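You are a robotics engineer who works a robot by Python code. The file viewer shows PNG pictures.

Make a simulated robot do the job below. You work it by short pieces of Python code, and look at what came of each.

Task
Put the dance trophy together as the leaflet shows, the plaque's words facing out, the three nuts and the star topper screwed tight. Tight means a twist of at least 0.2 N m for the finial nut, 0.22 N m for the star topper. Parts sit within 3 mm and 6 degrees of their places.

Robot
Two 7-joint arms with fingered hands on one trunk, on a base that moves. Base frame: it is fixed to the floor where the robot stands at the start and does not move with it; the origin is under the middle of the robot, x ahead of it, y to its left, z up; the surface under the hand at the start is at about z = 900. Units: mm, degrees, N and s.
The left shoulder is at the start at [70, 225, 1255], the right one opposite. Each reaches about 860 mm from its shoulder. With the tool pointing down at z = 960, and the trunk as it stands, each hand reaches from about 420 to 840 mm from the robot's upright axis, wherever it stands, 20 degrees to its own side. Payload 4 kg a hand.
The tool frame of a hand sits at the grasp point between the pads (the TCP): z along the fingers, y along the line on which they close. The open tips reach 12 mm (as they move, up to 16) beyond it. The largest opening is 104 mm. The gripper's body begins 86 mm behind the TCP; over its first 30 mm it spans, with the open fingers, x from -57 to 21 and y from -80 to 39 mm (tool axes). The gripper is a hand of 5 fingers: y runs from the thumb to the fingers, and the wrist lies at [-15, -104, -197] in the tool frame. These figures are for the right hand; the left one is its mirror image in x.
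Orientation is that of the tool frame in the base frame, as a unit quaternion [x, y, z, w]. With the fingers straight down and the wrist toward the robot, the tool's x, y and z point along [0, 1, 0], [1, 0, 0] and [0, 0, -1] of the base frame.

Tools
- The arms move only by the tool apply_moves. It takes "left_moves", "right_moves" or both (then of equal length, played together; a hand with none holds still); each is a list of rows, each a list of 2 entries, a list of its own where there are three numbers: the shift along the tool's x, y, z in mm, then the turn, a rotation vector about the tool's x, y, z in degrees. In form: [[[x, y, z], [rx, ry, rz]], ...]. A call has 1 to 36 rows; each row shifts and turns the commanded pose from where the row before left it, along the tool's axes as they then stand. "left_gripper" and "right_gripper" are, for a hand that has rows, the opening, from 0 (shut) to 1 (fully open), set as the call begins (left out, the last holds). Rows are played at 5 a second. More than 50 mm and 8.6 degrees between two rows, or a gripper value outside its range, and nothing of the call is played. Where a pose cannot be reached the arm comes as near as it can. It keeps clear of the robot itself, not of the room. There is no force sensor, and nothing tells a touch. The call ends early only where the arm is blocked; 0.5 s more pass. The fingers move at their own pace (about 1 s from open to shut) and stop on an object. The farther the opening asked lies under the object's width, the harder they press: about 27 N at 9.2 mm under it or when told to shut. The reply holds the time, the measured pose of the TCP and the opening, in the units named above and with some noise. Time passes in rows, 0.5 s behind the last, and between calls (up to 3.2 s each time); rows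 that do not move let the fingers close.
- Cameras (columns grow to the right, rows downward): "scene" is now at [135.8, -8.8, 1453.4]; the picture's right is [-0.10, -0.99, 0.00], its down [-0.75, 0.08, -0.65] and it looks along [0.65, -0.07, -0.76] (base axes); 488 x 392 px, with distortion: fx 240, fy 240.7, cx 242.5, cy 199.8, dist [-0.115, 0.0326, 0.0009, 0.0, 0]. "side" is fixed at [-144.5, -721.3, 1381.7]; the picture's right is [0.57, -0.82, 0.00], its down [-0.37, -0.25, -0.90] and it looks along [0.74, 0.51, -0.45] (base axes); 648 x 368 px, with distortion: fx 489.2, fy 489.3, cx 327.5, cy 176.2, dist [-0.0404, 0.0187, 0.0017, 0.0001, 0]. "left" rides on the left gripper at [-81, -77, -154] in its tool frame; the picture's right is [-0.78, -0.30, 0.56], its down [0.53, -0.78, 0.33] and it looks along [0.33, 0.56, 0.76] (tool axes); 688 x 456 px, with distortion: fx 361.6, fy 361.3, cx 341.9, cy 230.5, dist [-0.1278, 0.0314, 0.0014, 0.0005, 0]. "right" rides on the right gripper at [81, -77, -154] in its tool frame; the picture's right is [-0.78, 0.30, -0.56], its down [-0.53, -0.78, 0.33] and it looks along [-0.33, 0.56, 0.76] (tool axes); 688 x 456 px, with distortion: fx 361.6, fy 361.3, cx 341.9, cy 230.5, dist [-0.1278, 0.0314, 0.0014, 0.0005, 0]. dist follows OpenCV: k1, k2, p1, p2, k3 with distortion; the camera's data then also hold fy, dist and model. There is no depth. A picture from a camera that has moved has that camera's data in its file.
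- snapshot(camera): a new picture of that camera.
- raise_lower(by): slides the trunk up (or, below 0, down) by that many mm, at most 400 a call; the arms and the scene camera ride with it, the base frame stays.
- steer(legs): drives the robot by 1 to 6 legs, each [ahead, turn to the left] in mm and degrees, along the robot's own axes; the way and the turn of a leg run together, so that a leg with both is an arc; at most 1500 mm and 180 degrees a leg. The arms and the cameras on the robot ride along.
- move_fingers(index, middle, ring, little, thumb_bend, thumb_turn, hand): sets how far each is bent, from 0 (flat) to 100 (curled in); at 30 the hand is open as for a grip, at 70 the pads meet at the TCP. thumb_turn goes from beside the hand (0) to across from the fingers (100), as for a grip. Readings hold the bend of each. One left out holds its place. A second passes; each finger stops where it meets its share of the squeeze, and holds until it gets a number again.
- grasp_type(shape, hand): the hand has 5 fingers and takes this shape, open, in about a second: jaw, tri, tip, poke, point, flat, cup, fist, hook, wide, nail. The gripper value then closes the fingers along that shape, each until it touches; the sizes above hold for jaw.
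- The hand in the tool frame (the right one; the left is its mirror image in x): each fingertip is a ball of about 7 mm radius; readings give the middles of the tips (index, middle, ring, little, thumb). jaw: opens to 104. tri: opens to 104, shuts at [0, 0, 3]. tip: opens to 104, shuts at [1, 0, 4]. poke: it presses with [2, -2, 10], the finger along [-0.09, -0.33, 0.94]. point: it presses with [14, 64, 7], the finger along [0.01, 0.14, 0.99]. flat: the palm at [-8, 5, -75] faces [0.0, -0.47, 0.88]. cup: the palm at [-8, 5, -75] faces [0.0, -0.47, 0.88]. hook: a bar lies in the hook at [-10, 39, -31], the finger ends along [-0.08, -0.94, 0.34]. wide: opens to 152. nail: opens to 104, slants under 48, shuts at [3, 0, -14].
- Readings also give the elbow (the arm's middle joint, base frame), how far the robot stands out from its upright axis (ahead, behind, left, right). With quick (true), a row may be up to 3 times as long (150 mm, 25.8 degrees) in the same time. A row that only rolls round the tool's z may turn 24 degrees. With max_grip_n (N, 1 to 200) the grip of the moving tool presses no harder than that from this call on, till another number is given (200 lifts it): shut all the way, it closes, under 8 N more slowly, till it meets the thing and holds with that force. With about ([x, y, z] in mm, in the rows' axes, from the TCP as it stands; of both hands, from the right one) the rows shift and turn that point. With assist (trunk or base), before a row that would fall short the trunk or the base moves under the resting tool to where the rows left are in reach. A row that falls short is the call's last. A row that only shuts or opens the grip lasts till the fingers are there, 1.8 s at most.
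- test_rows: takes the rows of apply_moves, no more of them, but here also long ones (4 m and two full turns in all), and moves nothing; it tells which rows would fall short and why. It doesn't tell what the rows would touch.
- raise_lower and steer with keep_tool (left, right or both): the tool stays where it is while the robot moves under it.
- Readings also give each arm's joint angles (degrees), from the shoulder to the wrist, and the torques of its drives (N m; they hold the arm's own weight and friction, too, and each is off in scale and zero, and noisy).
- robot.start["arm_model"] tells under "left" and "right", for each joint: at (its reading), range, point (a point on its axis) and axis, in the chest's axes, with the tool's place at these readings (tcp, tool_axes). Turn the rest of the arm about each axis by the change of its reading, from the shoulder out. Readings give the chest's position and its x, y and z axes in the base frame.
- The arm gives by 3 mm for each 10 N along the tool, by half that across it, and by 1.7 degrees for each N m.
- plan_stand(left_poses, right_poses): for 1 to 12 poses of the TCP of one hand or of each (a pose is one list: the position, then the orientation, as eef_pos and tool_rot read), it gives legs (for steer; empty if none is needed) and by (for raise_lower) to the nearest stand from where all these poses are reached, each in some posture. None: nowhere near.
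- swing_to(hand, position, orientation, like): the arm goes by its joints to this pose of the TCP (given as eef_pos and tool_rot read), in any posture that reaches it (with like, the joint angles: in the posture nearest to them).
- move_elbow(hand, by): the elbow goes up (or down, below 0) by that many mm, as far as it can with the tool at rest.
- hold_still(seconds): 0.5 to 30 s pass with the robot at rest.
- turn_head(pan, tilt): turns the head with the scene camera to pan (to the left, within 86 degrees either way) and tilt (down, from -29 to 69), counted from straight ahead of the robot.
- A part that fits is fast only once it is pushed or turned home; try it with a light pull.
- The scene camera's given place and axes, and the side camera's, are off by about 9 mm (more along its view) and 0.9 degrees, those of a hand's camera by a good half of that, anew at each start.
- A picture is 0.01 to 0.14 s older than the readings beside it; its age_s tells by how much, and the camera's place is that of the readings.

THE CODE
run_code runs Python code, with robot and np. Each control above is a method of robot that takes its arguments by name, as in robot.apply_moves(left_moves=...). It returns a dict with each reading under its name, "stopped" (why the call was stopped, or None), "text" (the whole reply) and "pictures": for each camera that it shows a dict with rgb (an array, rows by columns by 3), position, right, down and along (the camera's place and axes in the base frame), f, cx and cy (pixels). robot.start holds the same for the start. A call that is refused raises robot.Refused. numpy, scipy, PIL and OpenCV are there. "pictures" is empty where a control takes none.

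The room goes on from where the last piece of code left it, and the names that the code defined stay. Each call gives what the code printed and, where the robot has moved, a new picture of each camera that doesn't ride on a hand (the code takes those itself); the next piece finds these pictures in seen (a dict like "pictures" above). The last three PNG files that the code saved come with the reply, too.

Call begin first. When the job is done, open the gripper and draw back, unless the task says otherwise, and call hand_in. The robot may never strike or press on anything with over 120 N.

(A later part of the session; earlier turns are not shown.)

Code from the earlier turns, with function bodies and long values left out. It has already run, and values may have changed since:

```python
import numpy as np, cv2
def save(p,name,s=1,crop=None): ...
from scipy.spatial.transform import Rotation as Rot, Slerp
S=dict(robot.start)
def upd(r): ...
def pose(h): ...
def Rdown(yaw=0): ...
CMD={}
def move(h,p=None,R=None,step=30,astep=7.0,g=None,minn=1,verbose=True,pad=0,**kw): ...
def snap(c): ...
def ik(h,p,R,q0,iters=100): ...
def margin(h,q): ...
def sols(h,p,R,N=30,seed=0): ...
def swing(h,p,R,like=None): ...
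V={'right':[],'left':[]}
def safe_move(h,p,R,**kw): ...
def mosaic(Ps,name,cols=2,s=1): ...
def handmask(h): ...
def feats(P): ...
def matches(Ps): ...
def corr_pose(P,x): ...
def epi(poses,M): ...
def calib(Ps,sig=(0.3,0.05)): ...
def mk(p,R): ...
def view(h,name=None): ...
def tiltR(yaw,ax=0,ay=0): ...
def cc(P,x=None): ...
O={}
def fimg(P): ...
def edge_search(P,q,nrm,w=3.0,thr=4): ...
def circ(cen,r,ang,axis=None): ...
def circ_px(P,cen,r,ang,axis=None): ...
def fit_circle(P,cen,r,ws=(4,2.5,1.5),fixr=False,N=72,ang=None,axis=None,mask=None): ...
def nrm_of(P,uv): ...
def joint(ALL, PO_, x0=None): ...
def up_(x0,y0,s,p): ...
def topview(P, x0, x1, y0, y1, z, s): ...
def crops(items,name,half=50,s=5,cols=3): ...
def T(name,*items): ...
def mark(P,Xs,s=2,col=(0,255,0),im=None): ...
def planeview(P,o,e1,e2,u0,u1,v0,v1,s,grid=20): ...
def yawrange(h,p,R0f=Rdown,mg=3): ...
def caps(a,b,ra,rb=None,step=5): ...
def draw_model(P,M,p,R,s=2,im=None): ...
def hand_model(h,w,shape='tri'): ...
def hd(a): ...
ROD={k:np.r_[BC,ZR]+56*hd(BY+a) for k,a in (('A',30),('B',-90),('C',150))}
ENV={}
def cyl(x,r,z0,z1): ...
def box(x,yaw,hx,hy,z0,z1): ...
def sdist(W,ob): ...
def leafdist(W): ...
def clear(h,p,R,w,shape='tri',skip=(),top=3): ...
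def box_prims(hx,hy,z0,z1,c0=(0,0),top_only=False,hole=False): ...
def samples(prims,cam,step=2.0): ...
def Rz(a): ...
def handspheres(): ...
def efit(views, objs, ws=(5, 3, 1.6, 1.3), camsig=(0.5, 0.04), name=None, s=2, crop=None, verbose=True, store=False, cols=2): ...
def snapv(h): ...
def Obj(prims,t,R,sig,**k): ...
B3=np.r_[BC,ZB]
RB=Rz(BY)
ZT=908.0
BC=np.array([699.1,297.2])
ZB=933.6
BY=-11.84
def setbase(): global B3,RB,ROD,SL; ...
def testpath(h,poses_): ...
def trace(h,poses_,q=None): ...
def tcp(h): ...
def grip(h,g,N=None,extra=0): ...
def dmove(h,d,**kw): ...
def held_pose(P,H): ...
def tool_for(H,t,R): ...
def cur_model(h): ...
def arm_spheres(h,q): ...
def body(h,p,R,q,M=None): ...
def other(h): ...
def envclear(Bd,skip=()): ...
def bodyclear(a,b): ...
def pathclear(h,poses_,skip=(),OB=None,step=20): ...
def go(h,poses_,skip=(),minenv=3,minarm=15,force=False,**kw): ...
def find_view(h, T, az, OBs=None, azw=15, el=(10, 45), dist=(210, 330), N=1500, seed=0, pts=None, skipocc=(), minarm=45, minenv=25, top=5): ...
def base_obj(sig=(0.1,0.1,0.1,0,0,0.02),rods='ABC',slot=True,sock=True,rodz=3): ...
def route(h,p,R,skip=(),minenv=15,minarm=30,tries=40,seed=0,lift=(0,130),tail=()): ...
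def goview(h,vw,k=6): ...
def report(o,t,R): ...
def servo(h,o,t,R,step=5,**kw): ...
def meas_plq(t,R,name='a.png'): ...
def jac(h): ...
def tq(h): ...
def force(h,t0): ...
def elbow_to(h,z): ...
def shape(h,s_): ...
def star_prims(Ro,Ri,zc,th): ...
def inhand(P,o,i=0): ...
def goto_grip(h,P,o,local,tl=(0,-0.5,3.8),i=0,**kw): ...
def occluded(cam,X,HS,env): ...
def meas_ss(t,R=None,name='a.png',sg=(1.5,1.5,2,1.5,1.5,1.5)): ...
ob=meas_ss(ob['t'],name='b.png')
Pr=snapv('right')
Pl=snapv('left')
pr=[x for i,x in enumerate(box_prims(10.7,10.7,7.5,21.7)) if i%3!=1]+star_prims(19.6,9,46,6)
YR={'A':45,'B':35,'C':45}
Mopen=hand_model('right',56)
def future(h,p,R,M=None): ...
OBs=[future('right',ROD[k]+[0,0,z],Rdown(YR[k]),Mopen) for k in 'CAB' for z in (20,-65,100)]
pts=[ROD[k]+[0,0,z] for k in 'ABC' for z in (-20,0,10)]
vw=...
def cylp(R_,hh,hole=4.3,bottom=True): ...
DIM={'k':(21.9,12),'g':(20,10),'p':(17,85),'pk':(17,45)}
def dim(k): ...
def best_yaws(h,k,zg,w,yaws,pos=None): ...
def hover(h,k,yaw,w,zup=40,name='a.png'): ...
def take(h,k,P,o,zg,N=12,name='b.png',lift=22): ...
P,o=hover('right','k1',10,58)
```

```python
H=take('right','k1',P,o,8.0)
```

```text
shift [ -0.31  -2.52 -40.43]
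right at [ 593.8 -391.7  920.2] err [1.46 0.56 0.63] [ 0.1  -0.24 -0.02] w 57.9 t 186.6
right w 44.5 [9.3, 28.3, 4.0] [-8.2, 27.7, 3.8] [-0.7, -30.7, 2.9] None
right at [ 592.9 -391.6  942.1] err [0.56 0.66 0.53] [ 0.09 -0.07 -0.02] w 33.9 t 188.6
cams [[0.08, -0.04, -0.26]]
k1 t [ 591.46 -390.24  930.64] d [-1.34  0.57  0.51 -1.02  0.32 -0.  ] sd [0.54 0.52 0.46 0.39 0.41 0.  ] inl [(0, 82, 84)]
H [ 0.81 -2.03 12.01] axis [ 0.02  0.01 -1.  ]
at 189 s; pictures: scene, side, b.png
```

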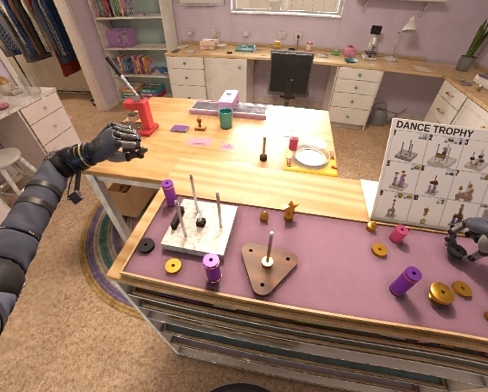

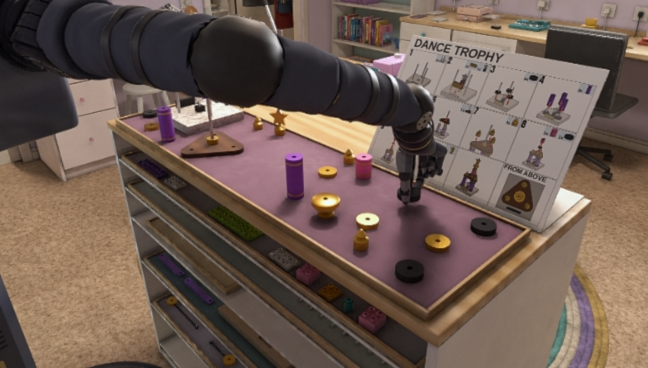

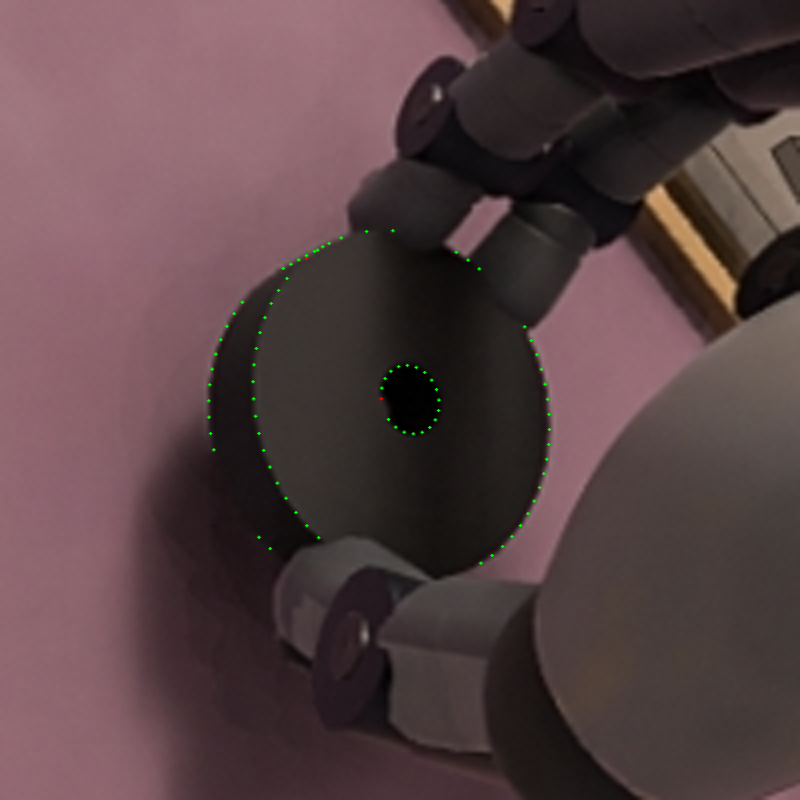

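```python
def upright_pose(H,t,yaw):
    # tool pose that holds the part upright with its bottom centre at t
    R=Rdown(yaw);ax=R@H[1][:,2];dR=Rot.align_vectors([[0,0,1.]],[ax])[0].as_matrix();R=dR@R
    return np.array(t,float)-R@H[0],R
def carry(h,H,tip,yaw,gap=10,zsafe=1110,depth=0):
    p,R=upright_pose(H,np.array(tip)+[0,0,gap],yaw);p0,R0_=CMD[h]
    zs=max(zsafe+H[0][2],p[2]+15)
    go(h,[(np.r_[p0[:2],max(p0[2],min(zs,1085+H[0][2]))],R0_)],minenv=-3,step=25)
    rt_=route(h,np.r_[p[:2],zs],R,tail=[(p,R)],lift=(0,60),minarm=20)
    go(h,rt_+[(p,R)],pad=1)
RODFREE={'A':3,'B':3,'C':3}
def meas_round(h,prims,tip,R_,hh,t=None,R=None,name='a.png',rodlen=45,half=70,s=4,sig=(2,2,1.5,2,2,0),cropz=0,extra=(),rodkey=None,ws=(5,3,2,1.3)):
    global H
    P=snapv(h);Q=snapv(other(h));tip=np.array(tip,float)
    if t is None: t,R=held_pose(P,H)
    occ=[cyl(t,R_+0.5,t[2],t[2]+hh)]
    bo=base_obj(slot=False,sock=False,rods='');bo['occ']=occ
    for k,a in (('A',30),('B',-90),('C',150)):
        if RODFREE[k]<120: bo['prims'].append(('sil',56*hd(a)[:2],4,RODFREE[k],129))
    zt=min(-2.5,t[2]-tip[2]-1)
    objs=[bo,Obj(prims,t,R,sig,name='part',step=1.5)]
    if zt>-rodlen+5: objs.append(Obj([('sil',(0,0),4,-rodlen,zt)],tip,np.eye(3),[0.5,0.5,0,0,0,0],name='rod',step=1,occ=occ,self=['rodA','rodB','rodC','rodD']))
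    o=efit([P,Q],objs+list(extra),ws=ws,name=name,s=s,crop=(t+[0,0,cropz],half),camsig=(0.7,0.05),verbose=False)
    ob=o[1];rod=o[2]['t'] if zt>-rodlen+5 else tip
    ob['off']=ob['t']-rod;ob['rod']=rod;ax=ob['R'][:,2]
    print('off',ob['off'],'sd',ob['sd'][:3],'tilt',np.degrees(ax[:2]),'rod shift',(rod-tip)[:2],'cams',np.round(ob['cams'],1).tolist())
    H=inhand(P,ob);return ob
def servo_round(h,ob,gap,tilt=True,**kw):
    dR=Rot.align_vectors([[0,0,1.]],[ob['R'][:,2]])[0].as_matrix() if tilt else np.eye(3)
    return servo(h,ob,ob['rod']+[0,0,gap],dR@ob['R'],**kw)
carry('right',H,ROD['B'],YR['B'])
KP=cylp(21.9,12)
ob=meas_round('right',KP,ROD['B'],22,12)
save(V['left'][-1],'b.png',2)
```

```text
path (44.3, 'table') 330 right at [ 593.4 -391.2 1097.3] err [1.06 1.06 0.29] [ 0.09 -0.07 -0.02] w 33.5 t 190.4
path (18.5, 'rodB') 140 right at [ 689.5  243.  1089.9] err [-0.25  0.36  2.28] [-0.05 -0.05  0.23] w 33.5 t 196.4
off [ 0.19  1.03 11.39] sd [0.16 0.13 0.18] tilt [ 0.31 -0.24] rod shift [-0.13 -0.13] cams [[-0.5, -0.6, -1.4], [0.5, 0.3, 0.1]]
at 196 s; pictures: scene, side, a.png, b.png
```

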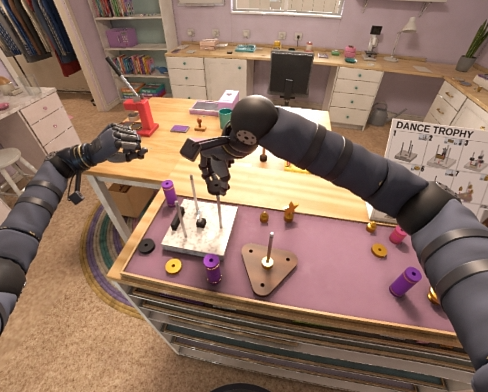

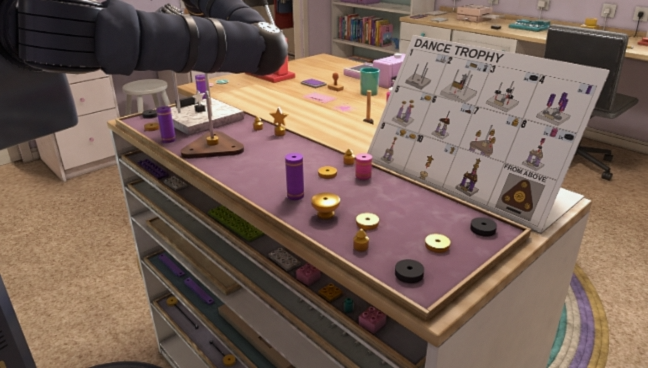

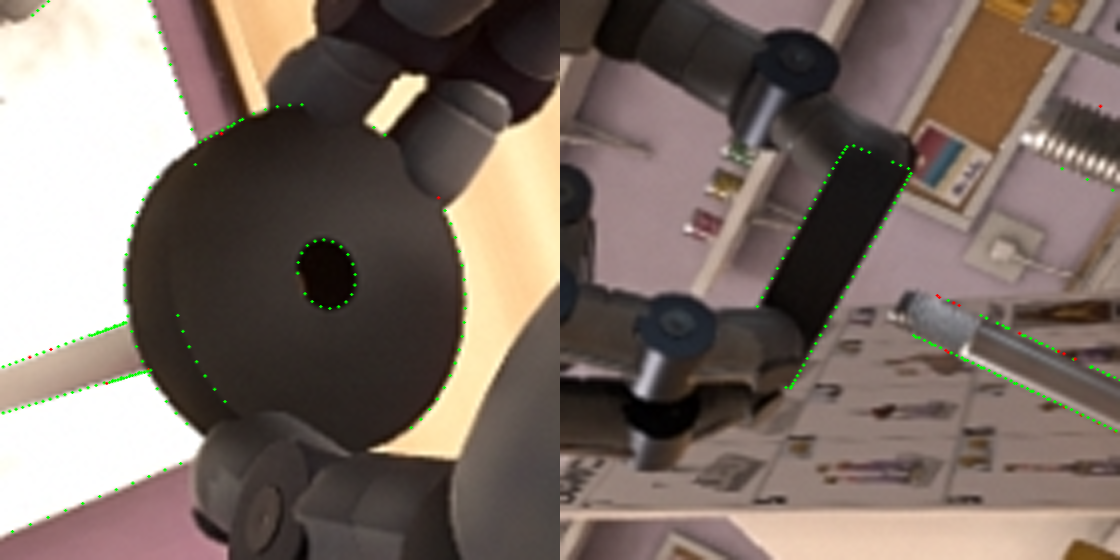

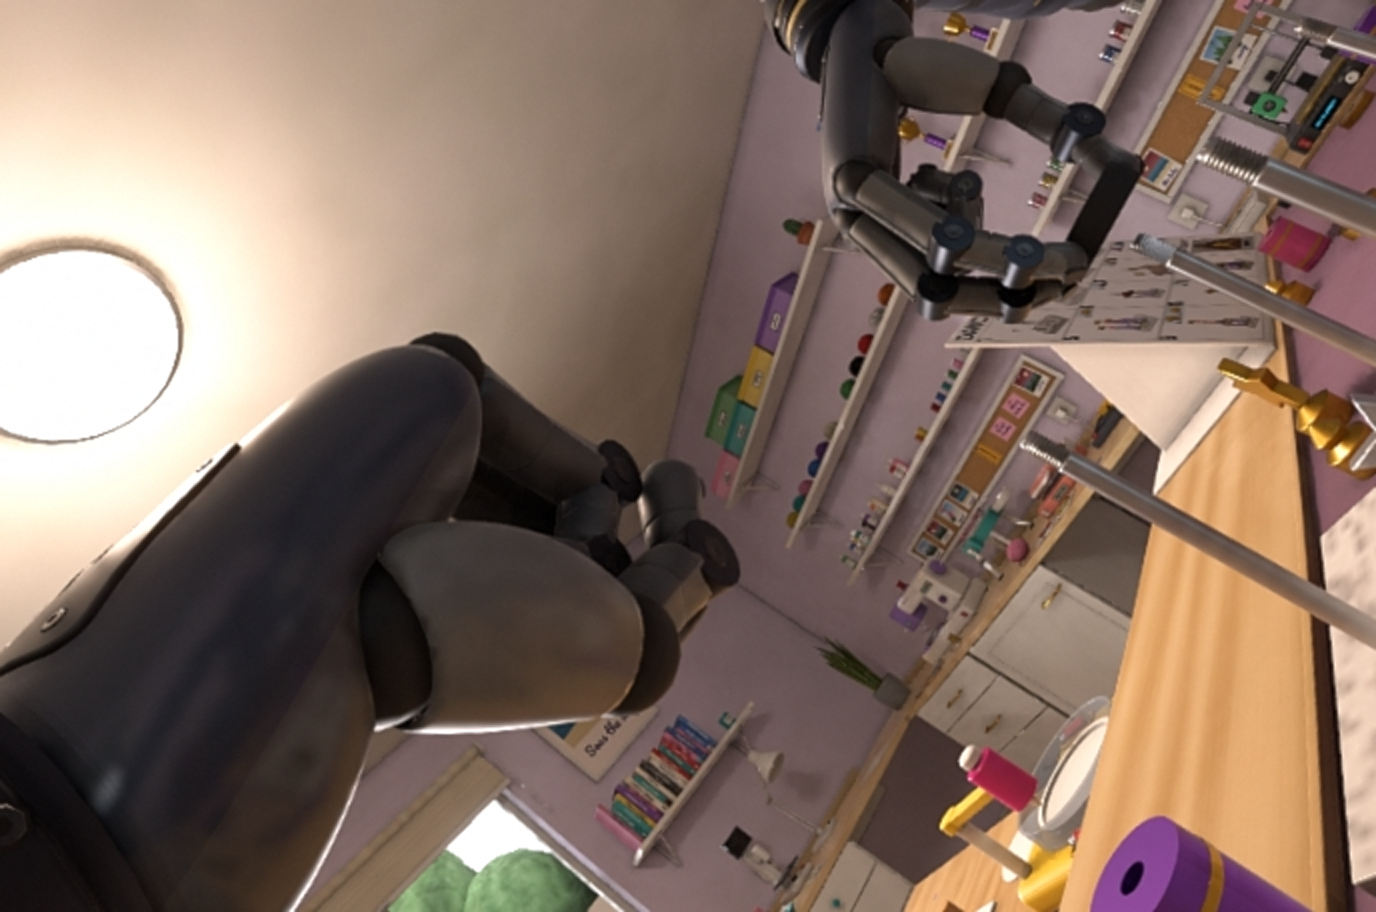

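```python
def align(h,prims,tip,R_,hh,ob,gap=2.5,tol=0.35,**kw):
    servo_round(h,ob,gap,verbose=False)
    for i in range(4):
        ob=meas_round(h,prims,tip,R_,hh,**kw)
        if np.linalg.norm(ob['off'][:2])<tol and ob['off'][2]>0: return ob
        if i<3: servo_round(h,ob,gap,tilt=np.degrees(np.linalg.norm(ob['R'][:2,2]))>1.2,verbose=False)
    return ob
ob=align('right',KP,ROD['B'],22,12,ob)
if np.linalg.norm(ob['off'][:2])<0.5:
    t0=tq('right');dmove('right',[0,0,-ob['off'][2]-6],step=2,pad=1);print(force('right',t0))
    ob=meas_round('right',KP,ROD['B'],22,12,name='b.png')
```

```text
off [0.65 0.24 3.03] sd [0.16 0.13 0.18] tilt [-0.14 -0.54] rod shift [-0.18  0.11] cams [[-0.3, -1.2, -0.5], [0.4, 0.4, -0.0]]
off [-0.31  0.66  2.87] sd [0.19 0.13 0.18] tilt [-0.02 -0.59] rod shift [-0.15 -0.02] cams [[-0.8, -0.5, -0.2], [0.5, 0.3, 0.0]]
off [-0.16 -0.4   2.54] sd [0.16 0.14 0.18] tilt [ 0.   -0.71] rod shift [-0.16 -0.11] cams [[-0.2, -0.4, -0.3], [0.4, 0.3, -0.0]]
off [-0.02 -0.31  2.52] sd [0.17 0.13 0.18] tilt [ 0.15 -0.25] rod shift [-0.16 -0.18] cams [[-0.3, -0.4, -0.1], [0.4, 0.2, -0.1]]
right at [ 689.1  243.3 1070.8] err [-0.22  2.15  1.51] [ 0.29 -0.31  0.22] w 33.8 t 199.8
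[ 0.25 -0.21 -0.  ]
off [-0.27  0.31 -6.54] sd [0.16 0.13 0.18] tilt [-0.03 -0.67] rod shift [-0.14 -0.14] cams [[-0.4, -1.4, -0.3], [0.5, 0.2, -0.1]]
at 200 s; pictures: scene, side, a.png, b.png
```

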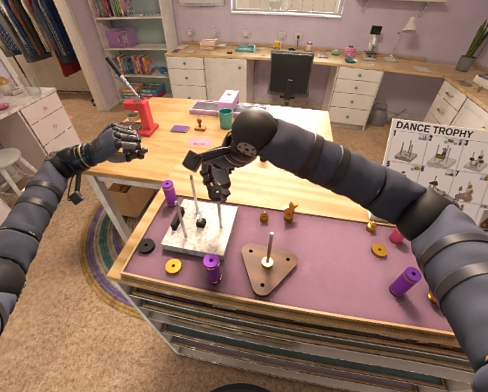

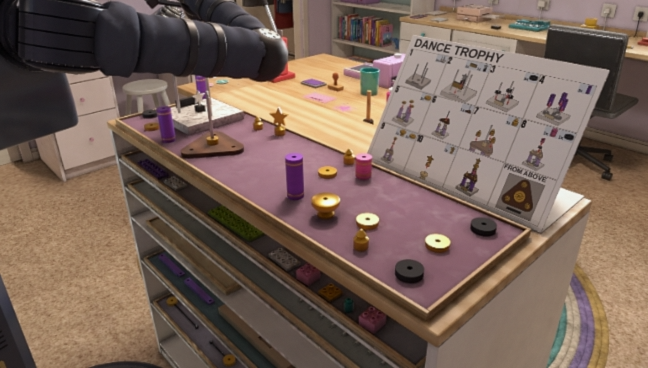

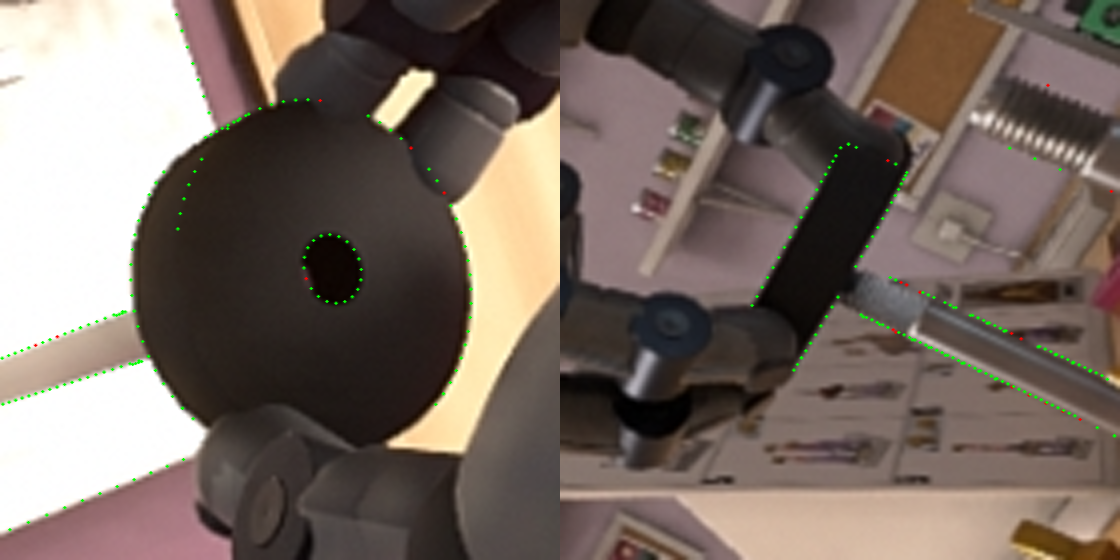

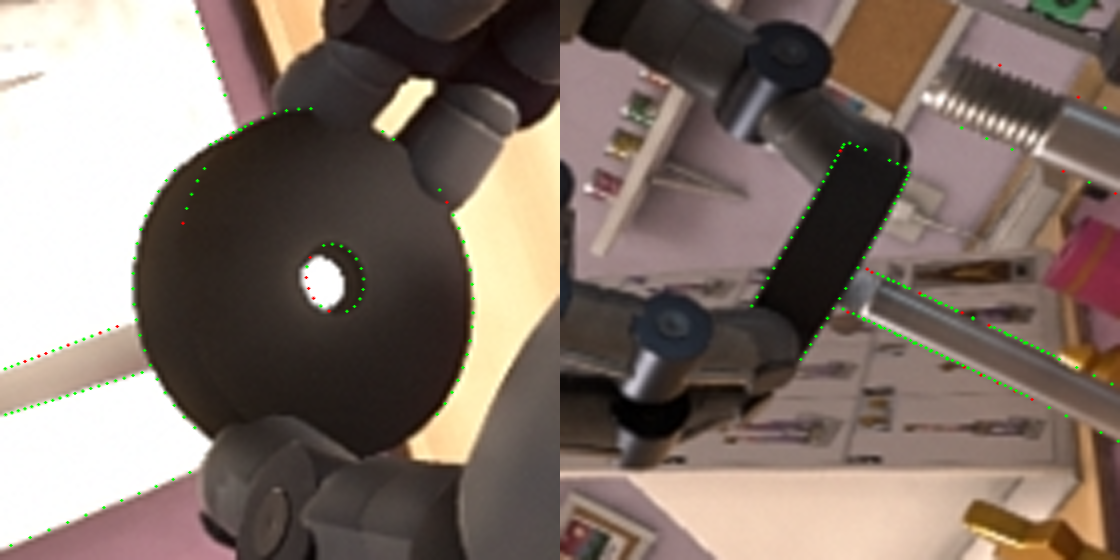

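```python
ZR=1068.0;setbase()
def slide(h,dz,step=15,lim=6):
    t0=tq(h);n_=int(np.ceil(abs(dz)/step))
    for i in range(n_):
        dmove(h,[0,0,-dz/n_],step=4,verbose=False,pad=1);F=force(h,t0);e=pose(h)[0]-CMD[h][0];print('F',F,'err',e)
        if F[2]<-lim: print('resistance');return False
    return True
ok=slide('right',ob['t'][2]-985)
Pr=snapv('right');Pl=snapv('left');mosaic([Pr,Pl],'a.png')
```

```text
F [-0.23 -0.03  0.19] err [0.28 3.35 0.73]
F [-0.22  0.35 -0.23] err [1.28 2.85 1.44]
F [ 0.19  0.57 -0.56] err [0.48 3.05 1.55]
F [-0.21  0.26  0.14] err [-0.12  2.55  1.56]
F [-0.67  0.76  0.34] err [2.18 2.55 0.58]
at 205 s; pictures: scene, side, a.png
```

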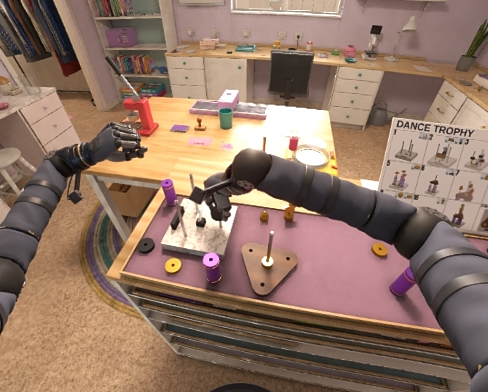

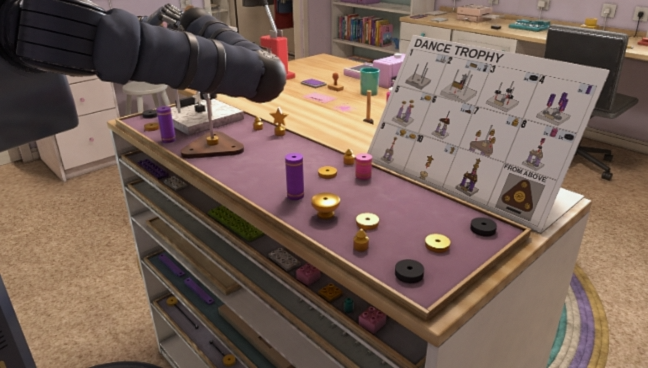

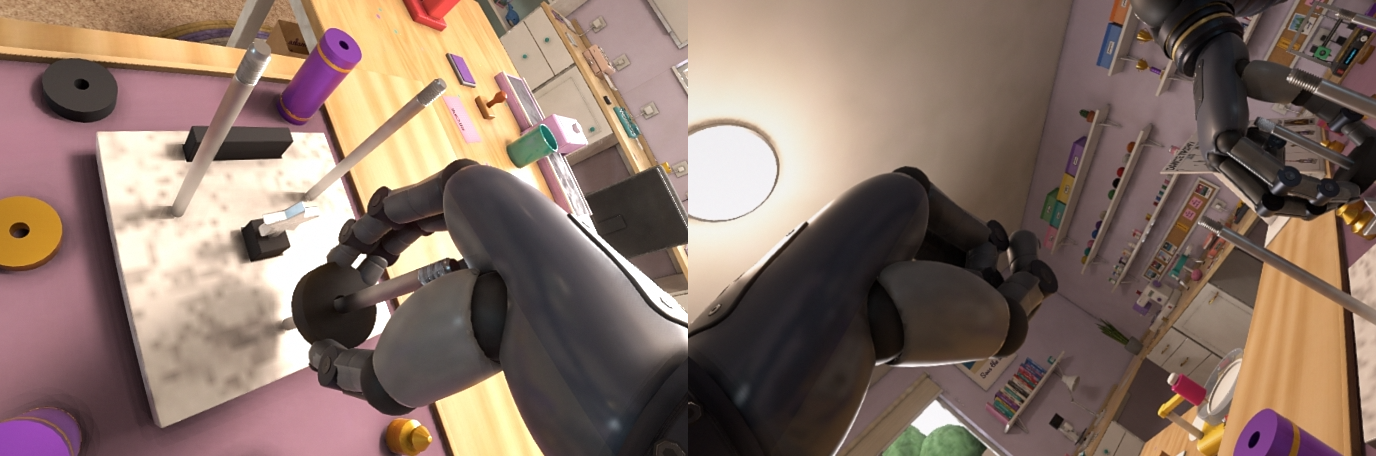

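```python
STACK={'A':ZB,'B':ZB,'C':ZB}
def check_base(views,name='a.png',extra=(),upd_=True):
    global BC,BY
    bo=base_obj(sig=(2,2,0.1,0,0,1.5),slot=False,sock=False,rods='')
    for k,a in (('A',30),('B',-90),('C',150)):
        if RODFREE[k]<115: bo['prims'].append(('sil',56*hd(a)[:2],4,RODFREE[k],120))
    o=efit(views,[bo]+list(extra),ws=(4,2,1.3),name=name,s=2 if len(views)==1 else 1,verbose=False,camsig=(0.6,0.04))
    print('base shift',o[0]['d'][[0,1,5]],'sd',o[0]['sd'][[0,1,5]])
    for x,e in zip(o[1:],extra): print(e['name'],'d',x['d'][:5])
    return o
def release_and_check(h,k,key,R_,hh,w,up):
    grip(h,w/104);dmove(h,[0,0,up],step=15,pad=1)
    z0=STACK[k];STACK[k]+=hh;ENV[key]=[cyl(ROD[k],R_,z0,z0+hh)];RODFREE[k]=STACK[k]-ZB+2
    P=snapv(h)
    return check_base([P],extra=[Obj(cylp(R_,hh,hole=0,bottom=False),np.r_[ROD[k][:2],z0],np.eye(3),[0.4,0.4,3,0,0,0],self=[key],name=key)])
o=release_and_check('right','B','kB',21.9,12,54,105)
```

```text
right w 53.7 [9.4, 34.6, 3.8] [-8.8, 33.8, 3.7] [0.8, -35.1, 3.2] None
right at [ 689.6  244.2 1102.3] err [0.28 3.05 2.08] [ 0.18 -0.26  0.07] w 53.7 t 208.7
base shift [-0.12  0.07 -0.  ] sd [0.38 0.34 0.06]
kB d [-0.08  0.23 -0.42  0.   -0.  ]
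at 209 s; pictures: scene, side, a.png
```

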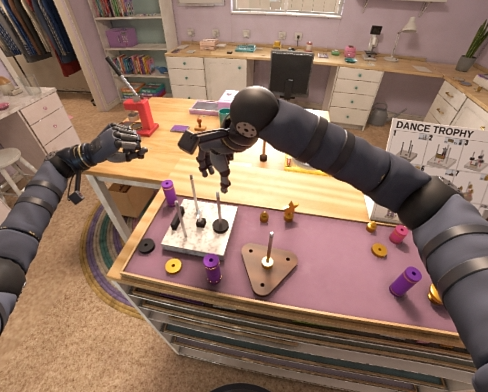

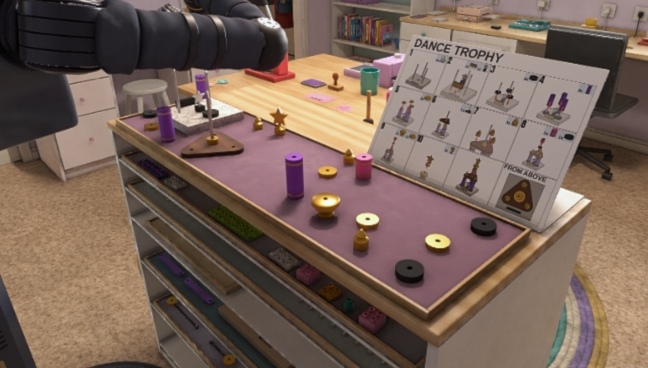

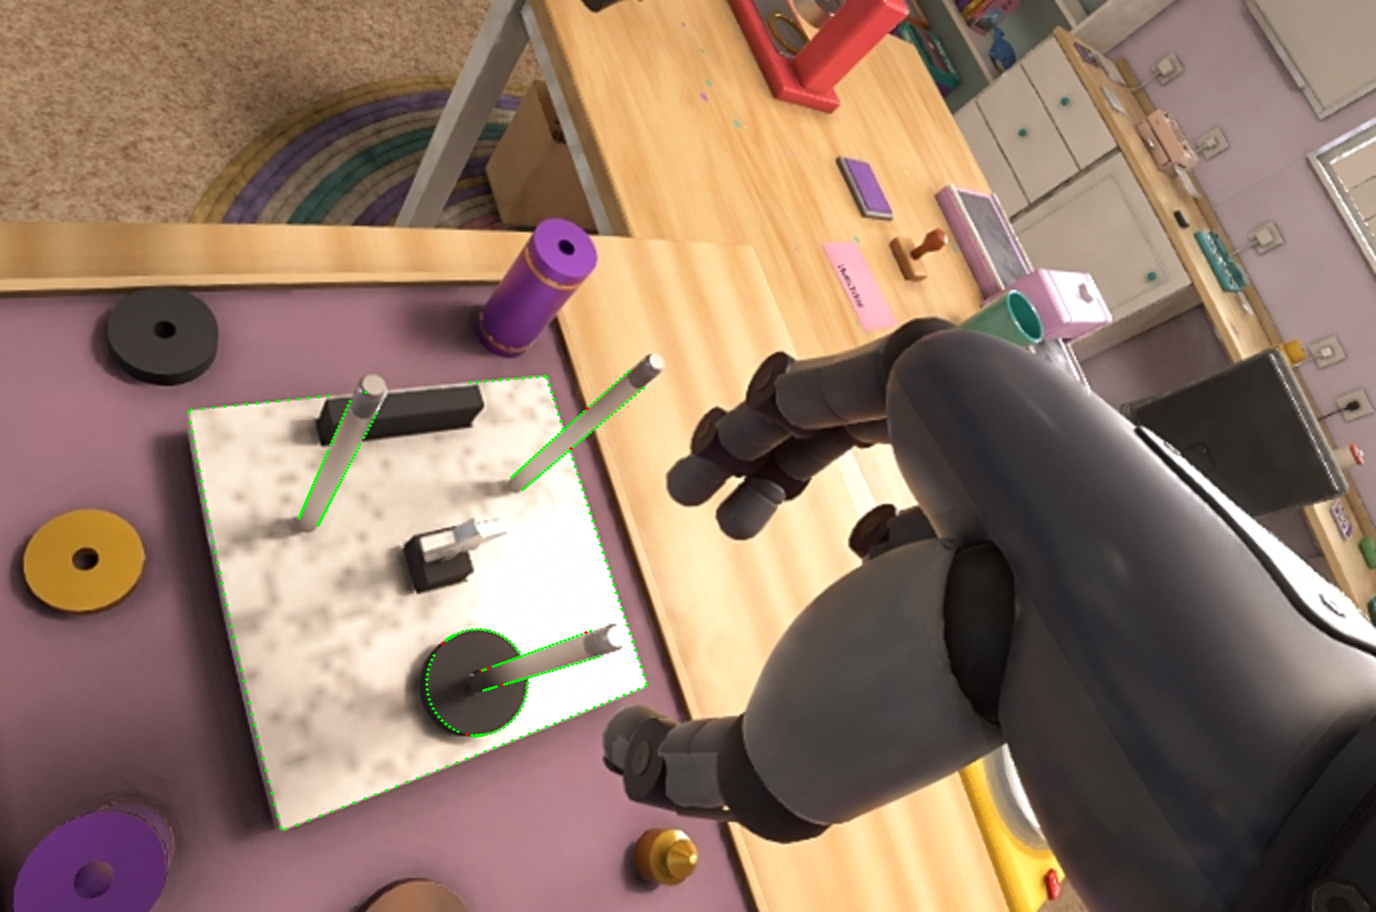

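```python
_grip=grip
def grip(h,g,N=None,extra=0):
    r=_grip(h,g,N,extra)
    if g==0:
        upd(robot.hold_still(seconds=0.8));print('  settled w',S[h+'_gripper_width'],S[h+'_fingertips'][0],S[h+'_fingertips'][1],S[h+'_fingertips'][4])
    return r
P,o=hover('right','k2',-35,58)
print(S['right_elbow'])
if abs(o['d'][2])<0.6 and np.linalg.norm(o['d'][:2])<6: H=take('right','k2',P,o,8.0)
```

```text
right w 57.7 [8.2, 36.2, 4.6] [-8.7, 35.3, 4.0] [0.2, -37.7, 3.1] None
path (28.0, 'rodB') 154 right at [ 596.7 -529.3  960.1] err [1.9 3.7 0.1] [0.26 0.   0.28] w 57.6 t 216.7
cams [[-0.0, 0.01, -0.47]]
k2 t [ 594.97 -533.24  908.17] d [ 0.17 -0.24  0.17 -0.   -0.    0.  ] sd [0.52 0.54 0.27 0.   0.   0.  ] inl [(0, 93, 94)]
[230.7, -357.2, 1237.7]
shift [ -2.34  -4.18 -40.08]
right at [ 595.6 -533.9  920.6] err [3.14 3.28 0.68] [0.26 0.   0.28] w 57.6 t 218.3
right w 36.1 [8.7, 23.2, 3.3] [-9.0, 23.5, 3.8] [-0.1, -28.5, 2.5] None
  settled w 34.7 [8.7, 23.2, 3.3] [-9.0, 23.5, 3.8] [0.3, -26.8, 2.7]
right at [ 596.3 -533.9  942.6] err [3.84 3.28 0.68] [0.26 0.   0.28] w 34.6 t 221.4
cams [[-0.02, -0.04, -0.37]]
k2 t [ 595.3  -532.63  930.9 ] d [ 0.33  0.6   0.73 -0.35  0.8  -0.  ] sd [0.51 0.55 0.46 0.37 0.57 0.  ] inl [(0, 79, 82)]
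H [ 0.34 -1.49 12.11] axis [ 0.02  0.01 -1.  ]
at 221 s; pictures: scene, side, a.png, b.png
```

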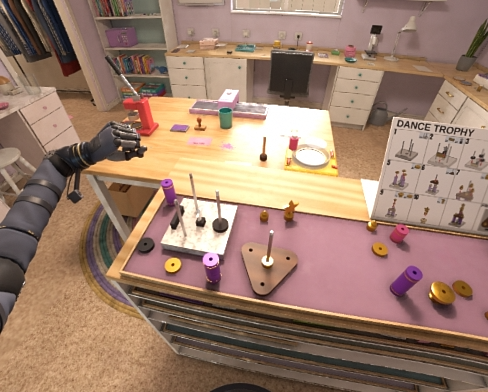

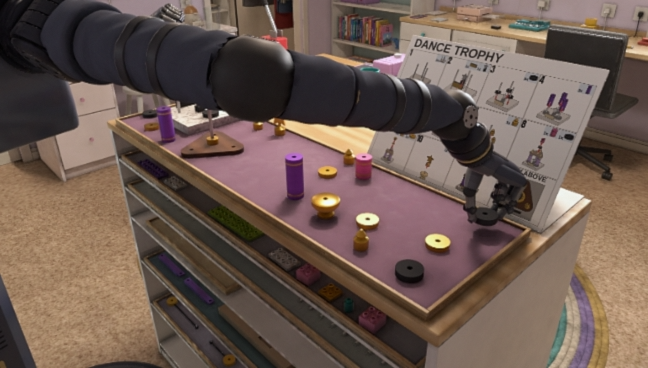

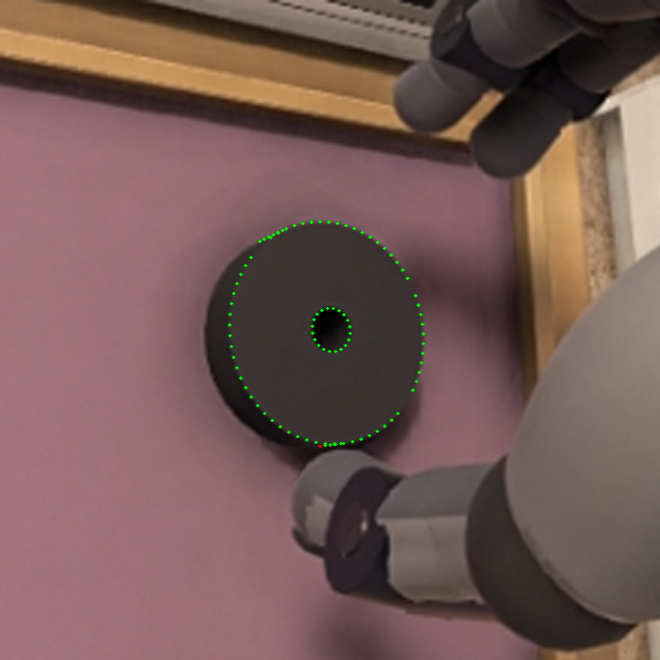

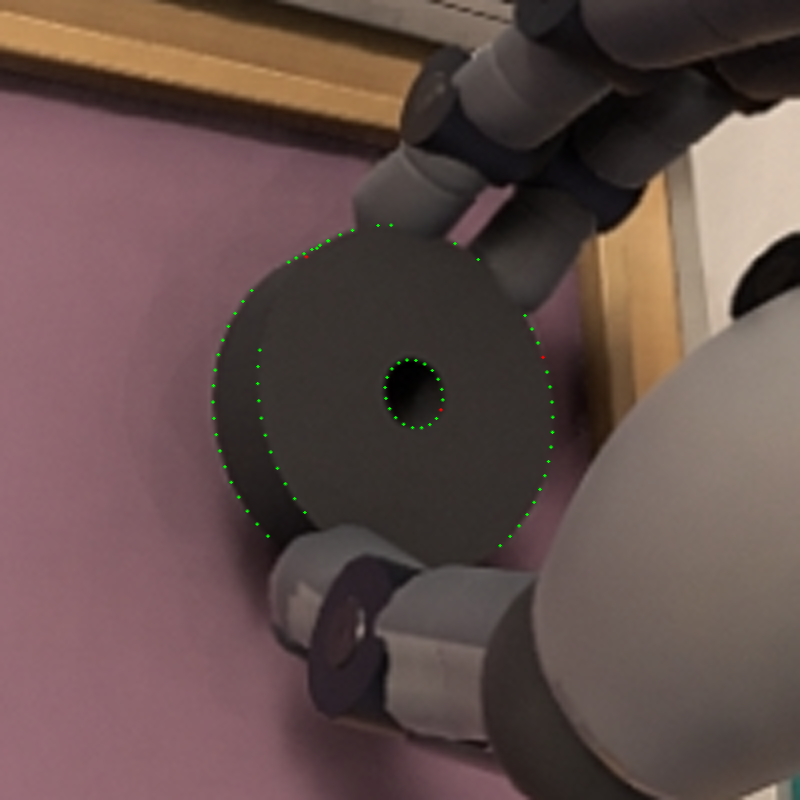

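```python
def resync(h):
    P=snapv(h);CMD[h]=(P['TP'].copy(),P['TR'].copy())
def thread_on(h,k,prims,R_,hh,yaw,tip=None,enter=6,**kw):
    tip=ROD[k] if tip is None else tip
    resync(h);carry(h,H,tip,yaw,gap=8)
    ob=meas_round(h,prims,tip,R_,hh,**kw)
    ob=align(h,prims,tip,R_,hh,ob,gap=2.0,tol=0.4,**kw)
    if np.linalg.norm(ob['off'][:2])>0.6: print('not aligned');return ob,False
    t0=tq(h);dmove(h,[0,0,-ob['off'][2]-enter],step=2,pad=1);F=force(h,t0);print('F',F)
    ob=meas_round(h,prims,tip,R_,hh,name='b.png',**kw)
    return ob,(ob['off'][2]<-enter+1.5 and F[2]>-3)
ob,ok=thread_on('right','A',KP,22,12,YR['A']);print(ok)
```

```text
path (45.8, 'table') 330 right at [ 597.4 -533.8 1095.9] err [ 1.07 -0.03 -1.21] [0.04 0.08 0.12] w 34.6 t 223.3
path (18.0, 'rodA') 49 right at [ 751.3  316.7 1084.5] err [-2.04  0.95 -3.61] [-0.17  0.31  0.21] w 34.8 t 230.8
off [-2.74  0.13  4.46] sd [0.13 0.15 0.17] tilt [ 0.98 -0.6 ] rod shift [0.09 0.  ] cams [[-0.6, -1.1, -0.6], [0.6, -0.1, -0.3]]
off [-0.18 -0.05  2.19] sd [0.13 0.15 0.17] tilt [-0.03  0.4 ] rod shift [0.09 0.1 ] cams [[-0.7, -0.4, -1.6], [0.4, 0.2, 0.0]]
right at [ 752.   316.2 1074.6] err [-3.81  0.41 -2.92] [-0.15  0.12  0.21] w 34.8 t 232.7
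F [-0.29 -0.08 -0.3 ]
off [-0.68  0.41 -5.15] sd [0.14 0.15 0.17] tilt [ 0.23 -0.49] rod shift [0.06 0.01] cams [[-0.4, -0.7, -0.2], [0.5, 0.1, -0.1]]
True
at 233 s; pictures: scene, side, a.png, b.png
```

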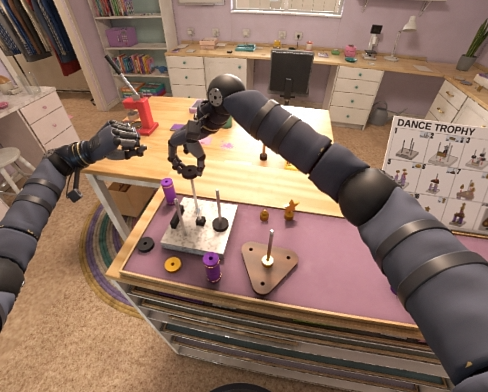

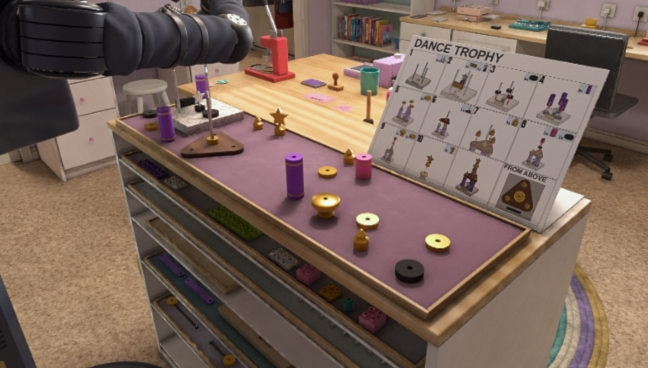

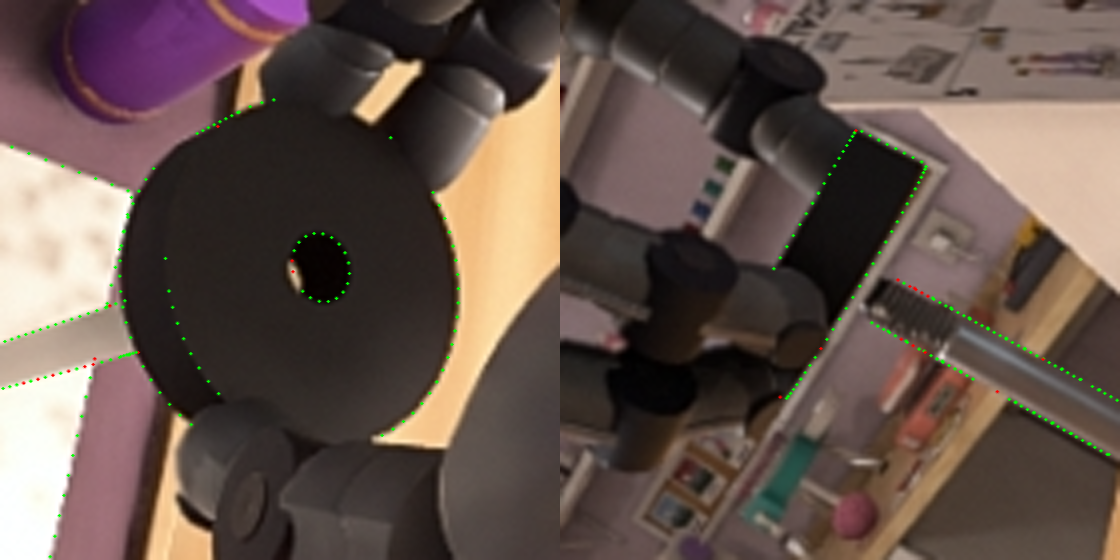

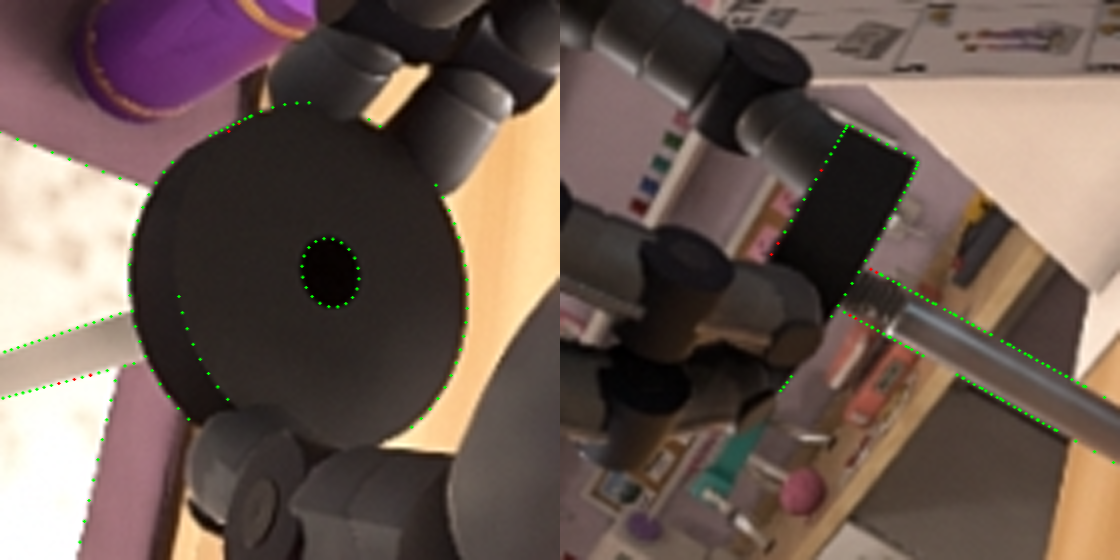

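```python
def carry(h,H,tip,yaw,gap=10,zsafe=1110):
    p,R=upright_pose(H,np.array(tip)+[0,0,gap],yaw);p0,R0_=CMD[h]
    zs=max(zsafe+H[0][2],p[2]+20)
    go(h,[(np.r_[p0[:2],max(p0[2],min(zs,1085+H[0][2]))],R0_)],minenv=-3,step=25)
    rt_=route(h,np.r_[p[:2],zs],R,tail=[(p,R)],lift=(0,60),minarm=20)
    go(h,rt_,pad=1);resync(h);move(h,p,R,step=15,pad=1)
if slide('right',ob['t'][2]-986):
    o=release_and_check('right','A','kA',21.9,12,54,105)
    resync('right')
    P,o=hover('right','k3',-35,58,name='c.png')
    if abs(o['d'][2])<0.6 and np.linalg.norm(o['d'][:2])<6: H=take('right','k3',P,o,8.0)
```

```text
F [ 0.34  0.48 -0.53] err [-2.71 -0.19 -3.31]
F [-0.11 -0.01  0.19] err [-2.81  0.01 -3.3 ]
F [ 0.23  0.55 -0.7 ] err [-3.11  0.41 -2.89]
F [-0.58 -0.07  0.57] err [-2.31 -0.19 -2.39]
F [ 0.12  1.26 -1.13] err [-2.21 -1.49 -3.38]
F [ 0.24  0.93 -0.84] err [-1.41 -0.29 -1.97]
right w 54.1 [9.2, 34.1, 5.0] [-9.6, 33.6, 4.0] [0.5, -34.6, 2.6] None
right at [ 753.   315.2 1103.2] err [-2.81 -0.59 -2.47] [-0.15  0.12  0.21] w 53.9 t 244.1
base shift [ 0.31  0.26 -0.23] sd [0.38 0.34 0.06]
kA d [-0.31 -0.08 -0.63  0.   -0.  ]
right w 57.6 [9.2, 36.1, 4.3] [-9.2, 36.5, 3.8] [0.3, -37.0, 2.8] None
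path (22.7, 'rodA') 59 right at [ 411.9 -482.3  956.3] err [ 1.9  0.7 -3.7] [ 0.06 -0.36  0.54] w 57.7 t 253.3
cams [[-0.02, -0.05, -0.16]]
k3 t [ 410.77 -481.18  908.06] d [ 0.77  1.82  0.06 -0.   -0.   -0.  ] sd [0.52 0.54 0.27 0.   0.   0.  ] inl [(0, 92, 93)]
shift [ -1.51   0.21 -36.88]
right at [ 411.5 -482.2  920.7] err [ 3.01  0.59 -2.42] [-0.15 -0.46  0.44] w 57.7 t 254.6
right w 35.6 [8.7, 23.7, 2.8] [-9.5, 23.9, 4.0] [0.0, -27.1, 2.9] None
  settled w 34.5 [8.7, 23.7, 2.8] [-7.5, 23.8, 2.8] [0.1, -26.6, 3.5]
right at [ 410.9 -482.6  942.2] err [ 2.41  0.19 -2.92] [-0.04 -0.41  0.28] w 34.5 t 257.9
cams [[-0.01, 0.12, -0.26]]
k3 t [ 410.97 -483.03  930.56] d [ 0.2  -1.84  0.5  -0.67  0.54 -0.  ] sd [0.51 0.56 0.47 0.34 0.55 0.  ] inl [(0, 77, 81)]
H [-0.8   0.14 12.32] axis [ 0.02  0.01 -1.  ]
at 258 s; pictures: scene, side, a.png, c.png, b.png
```

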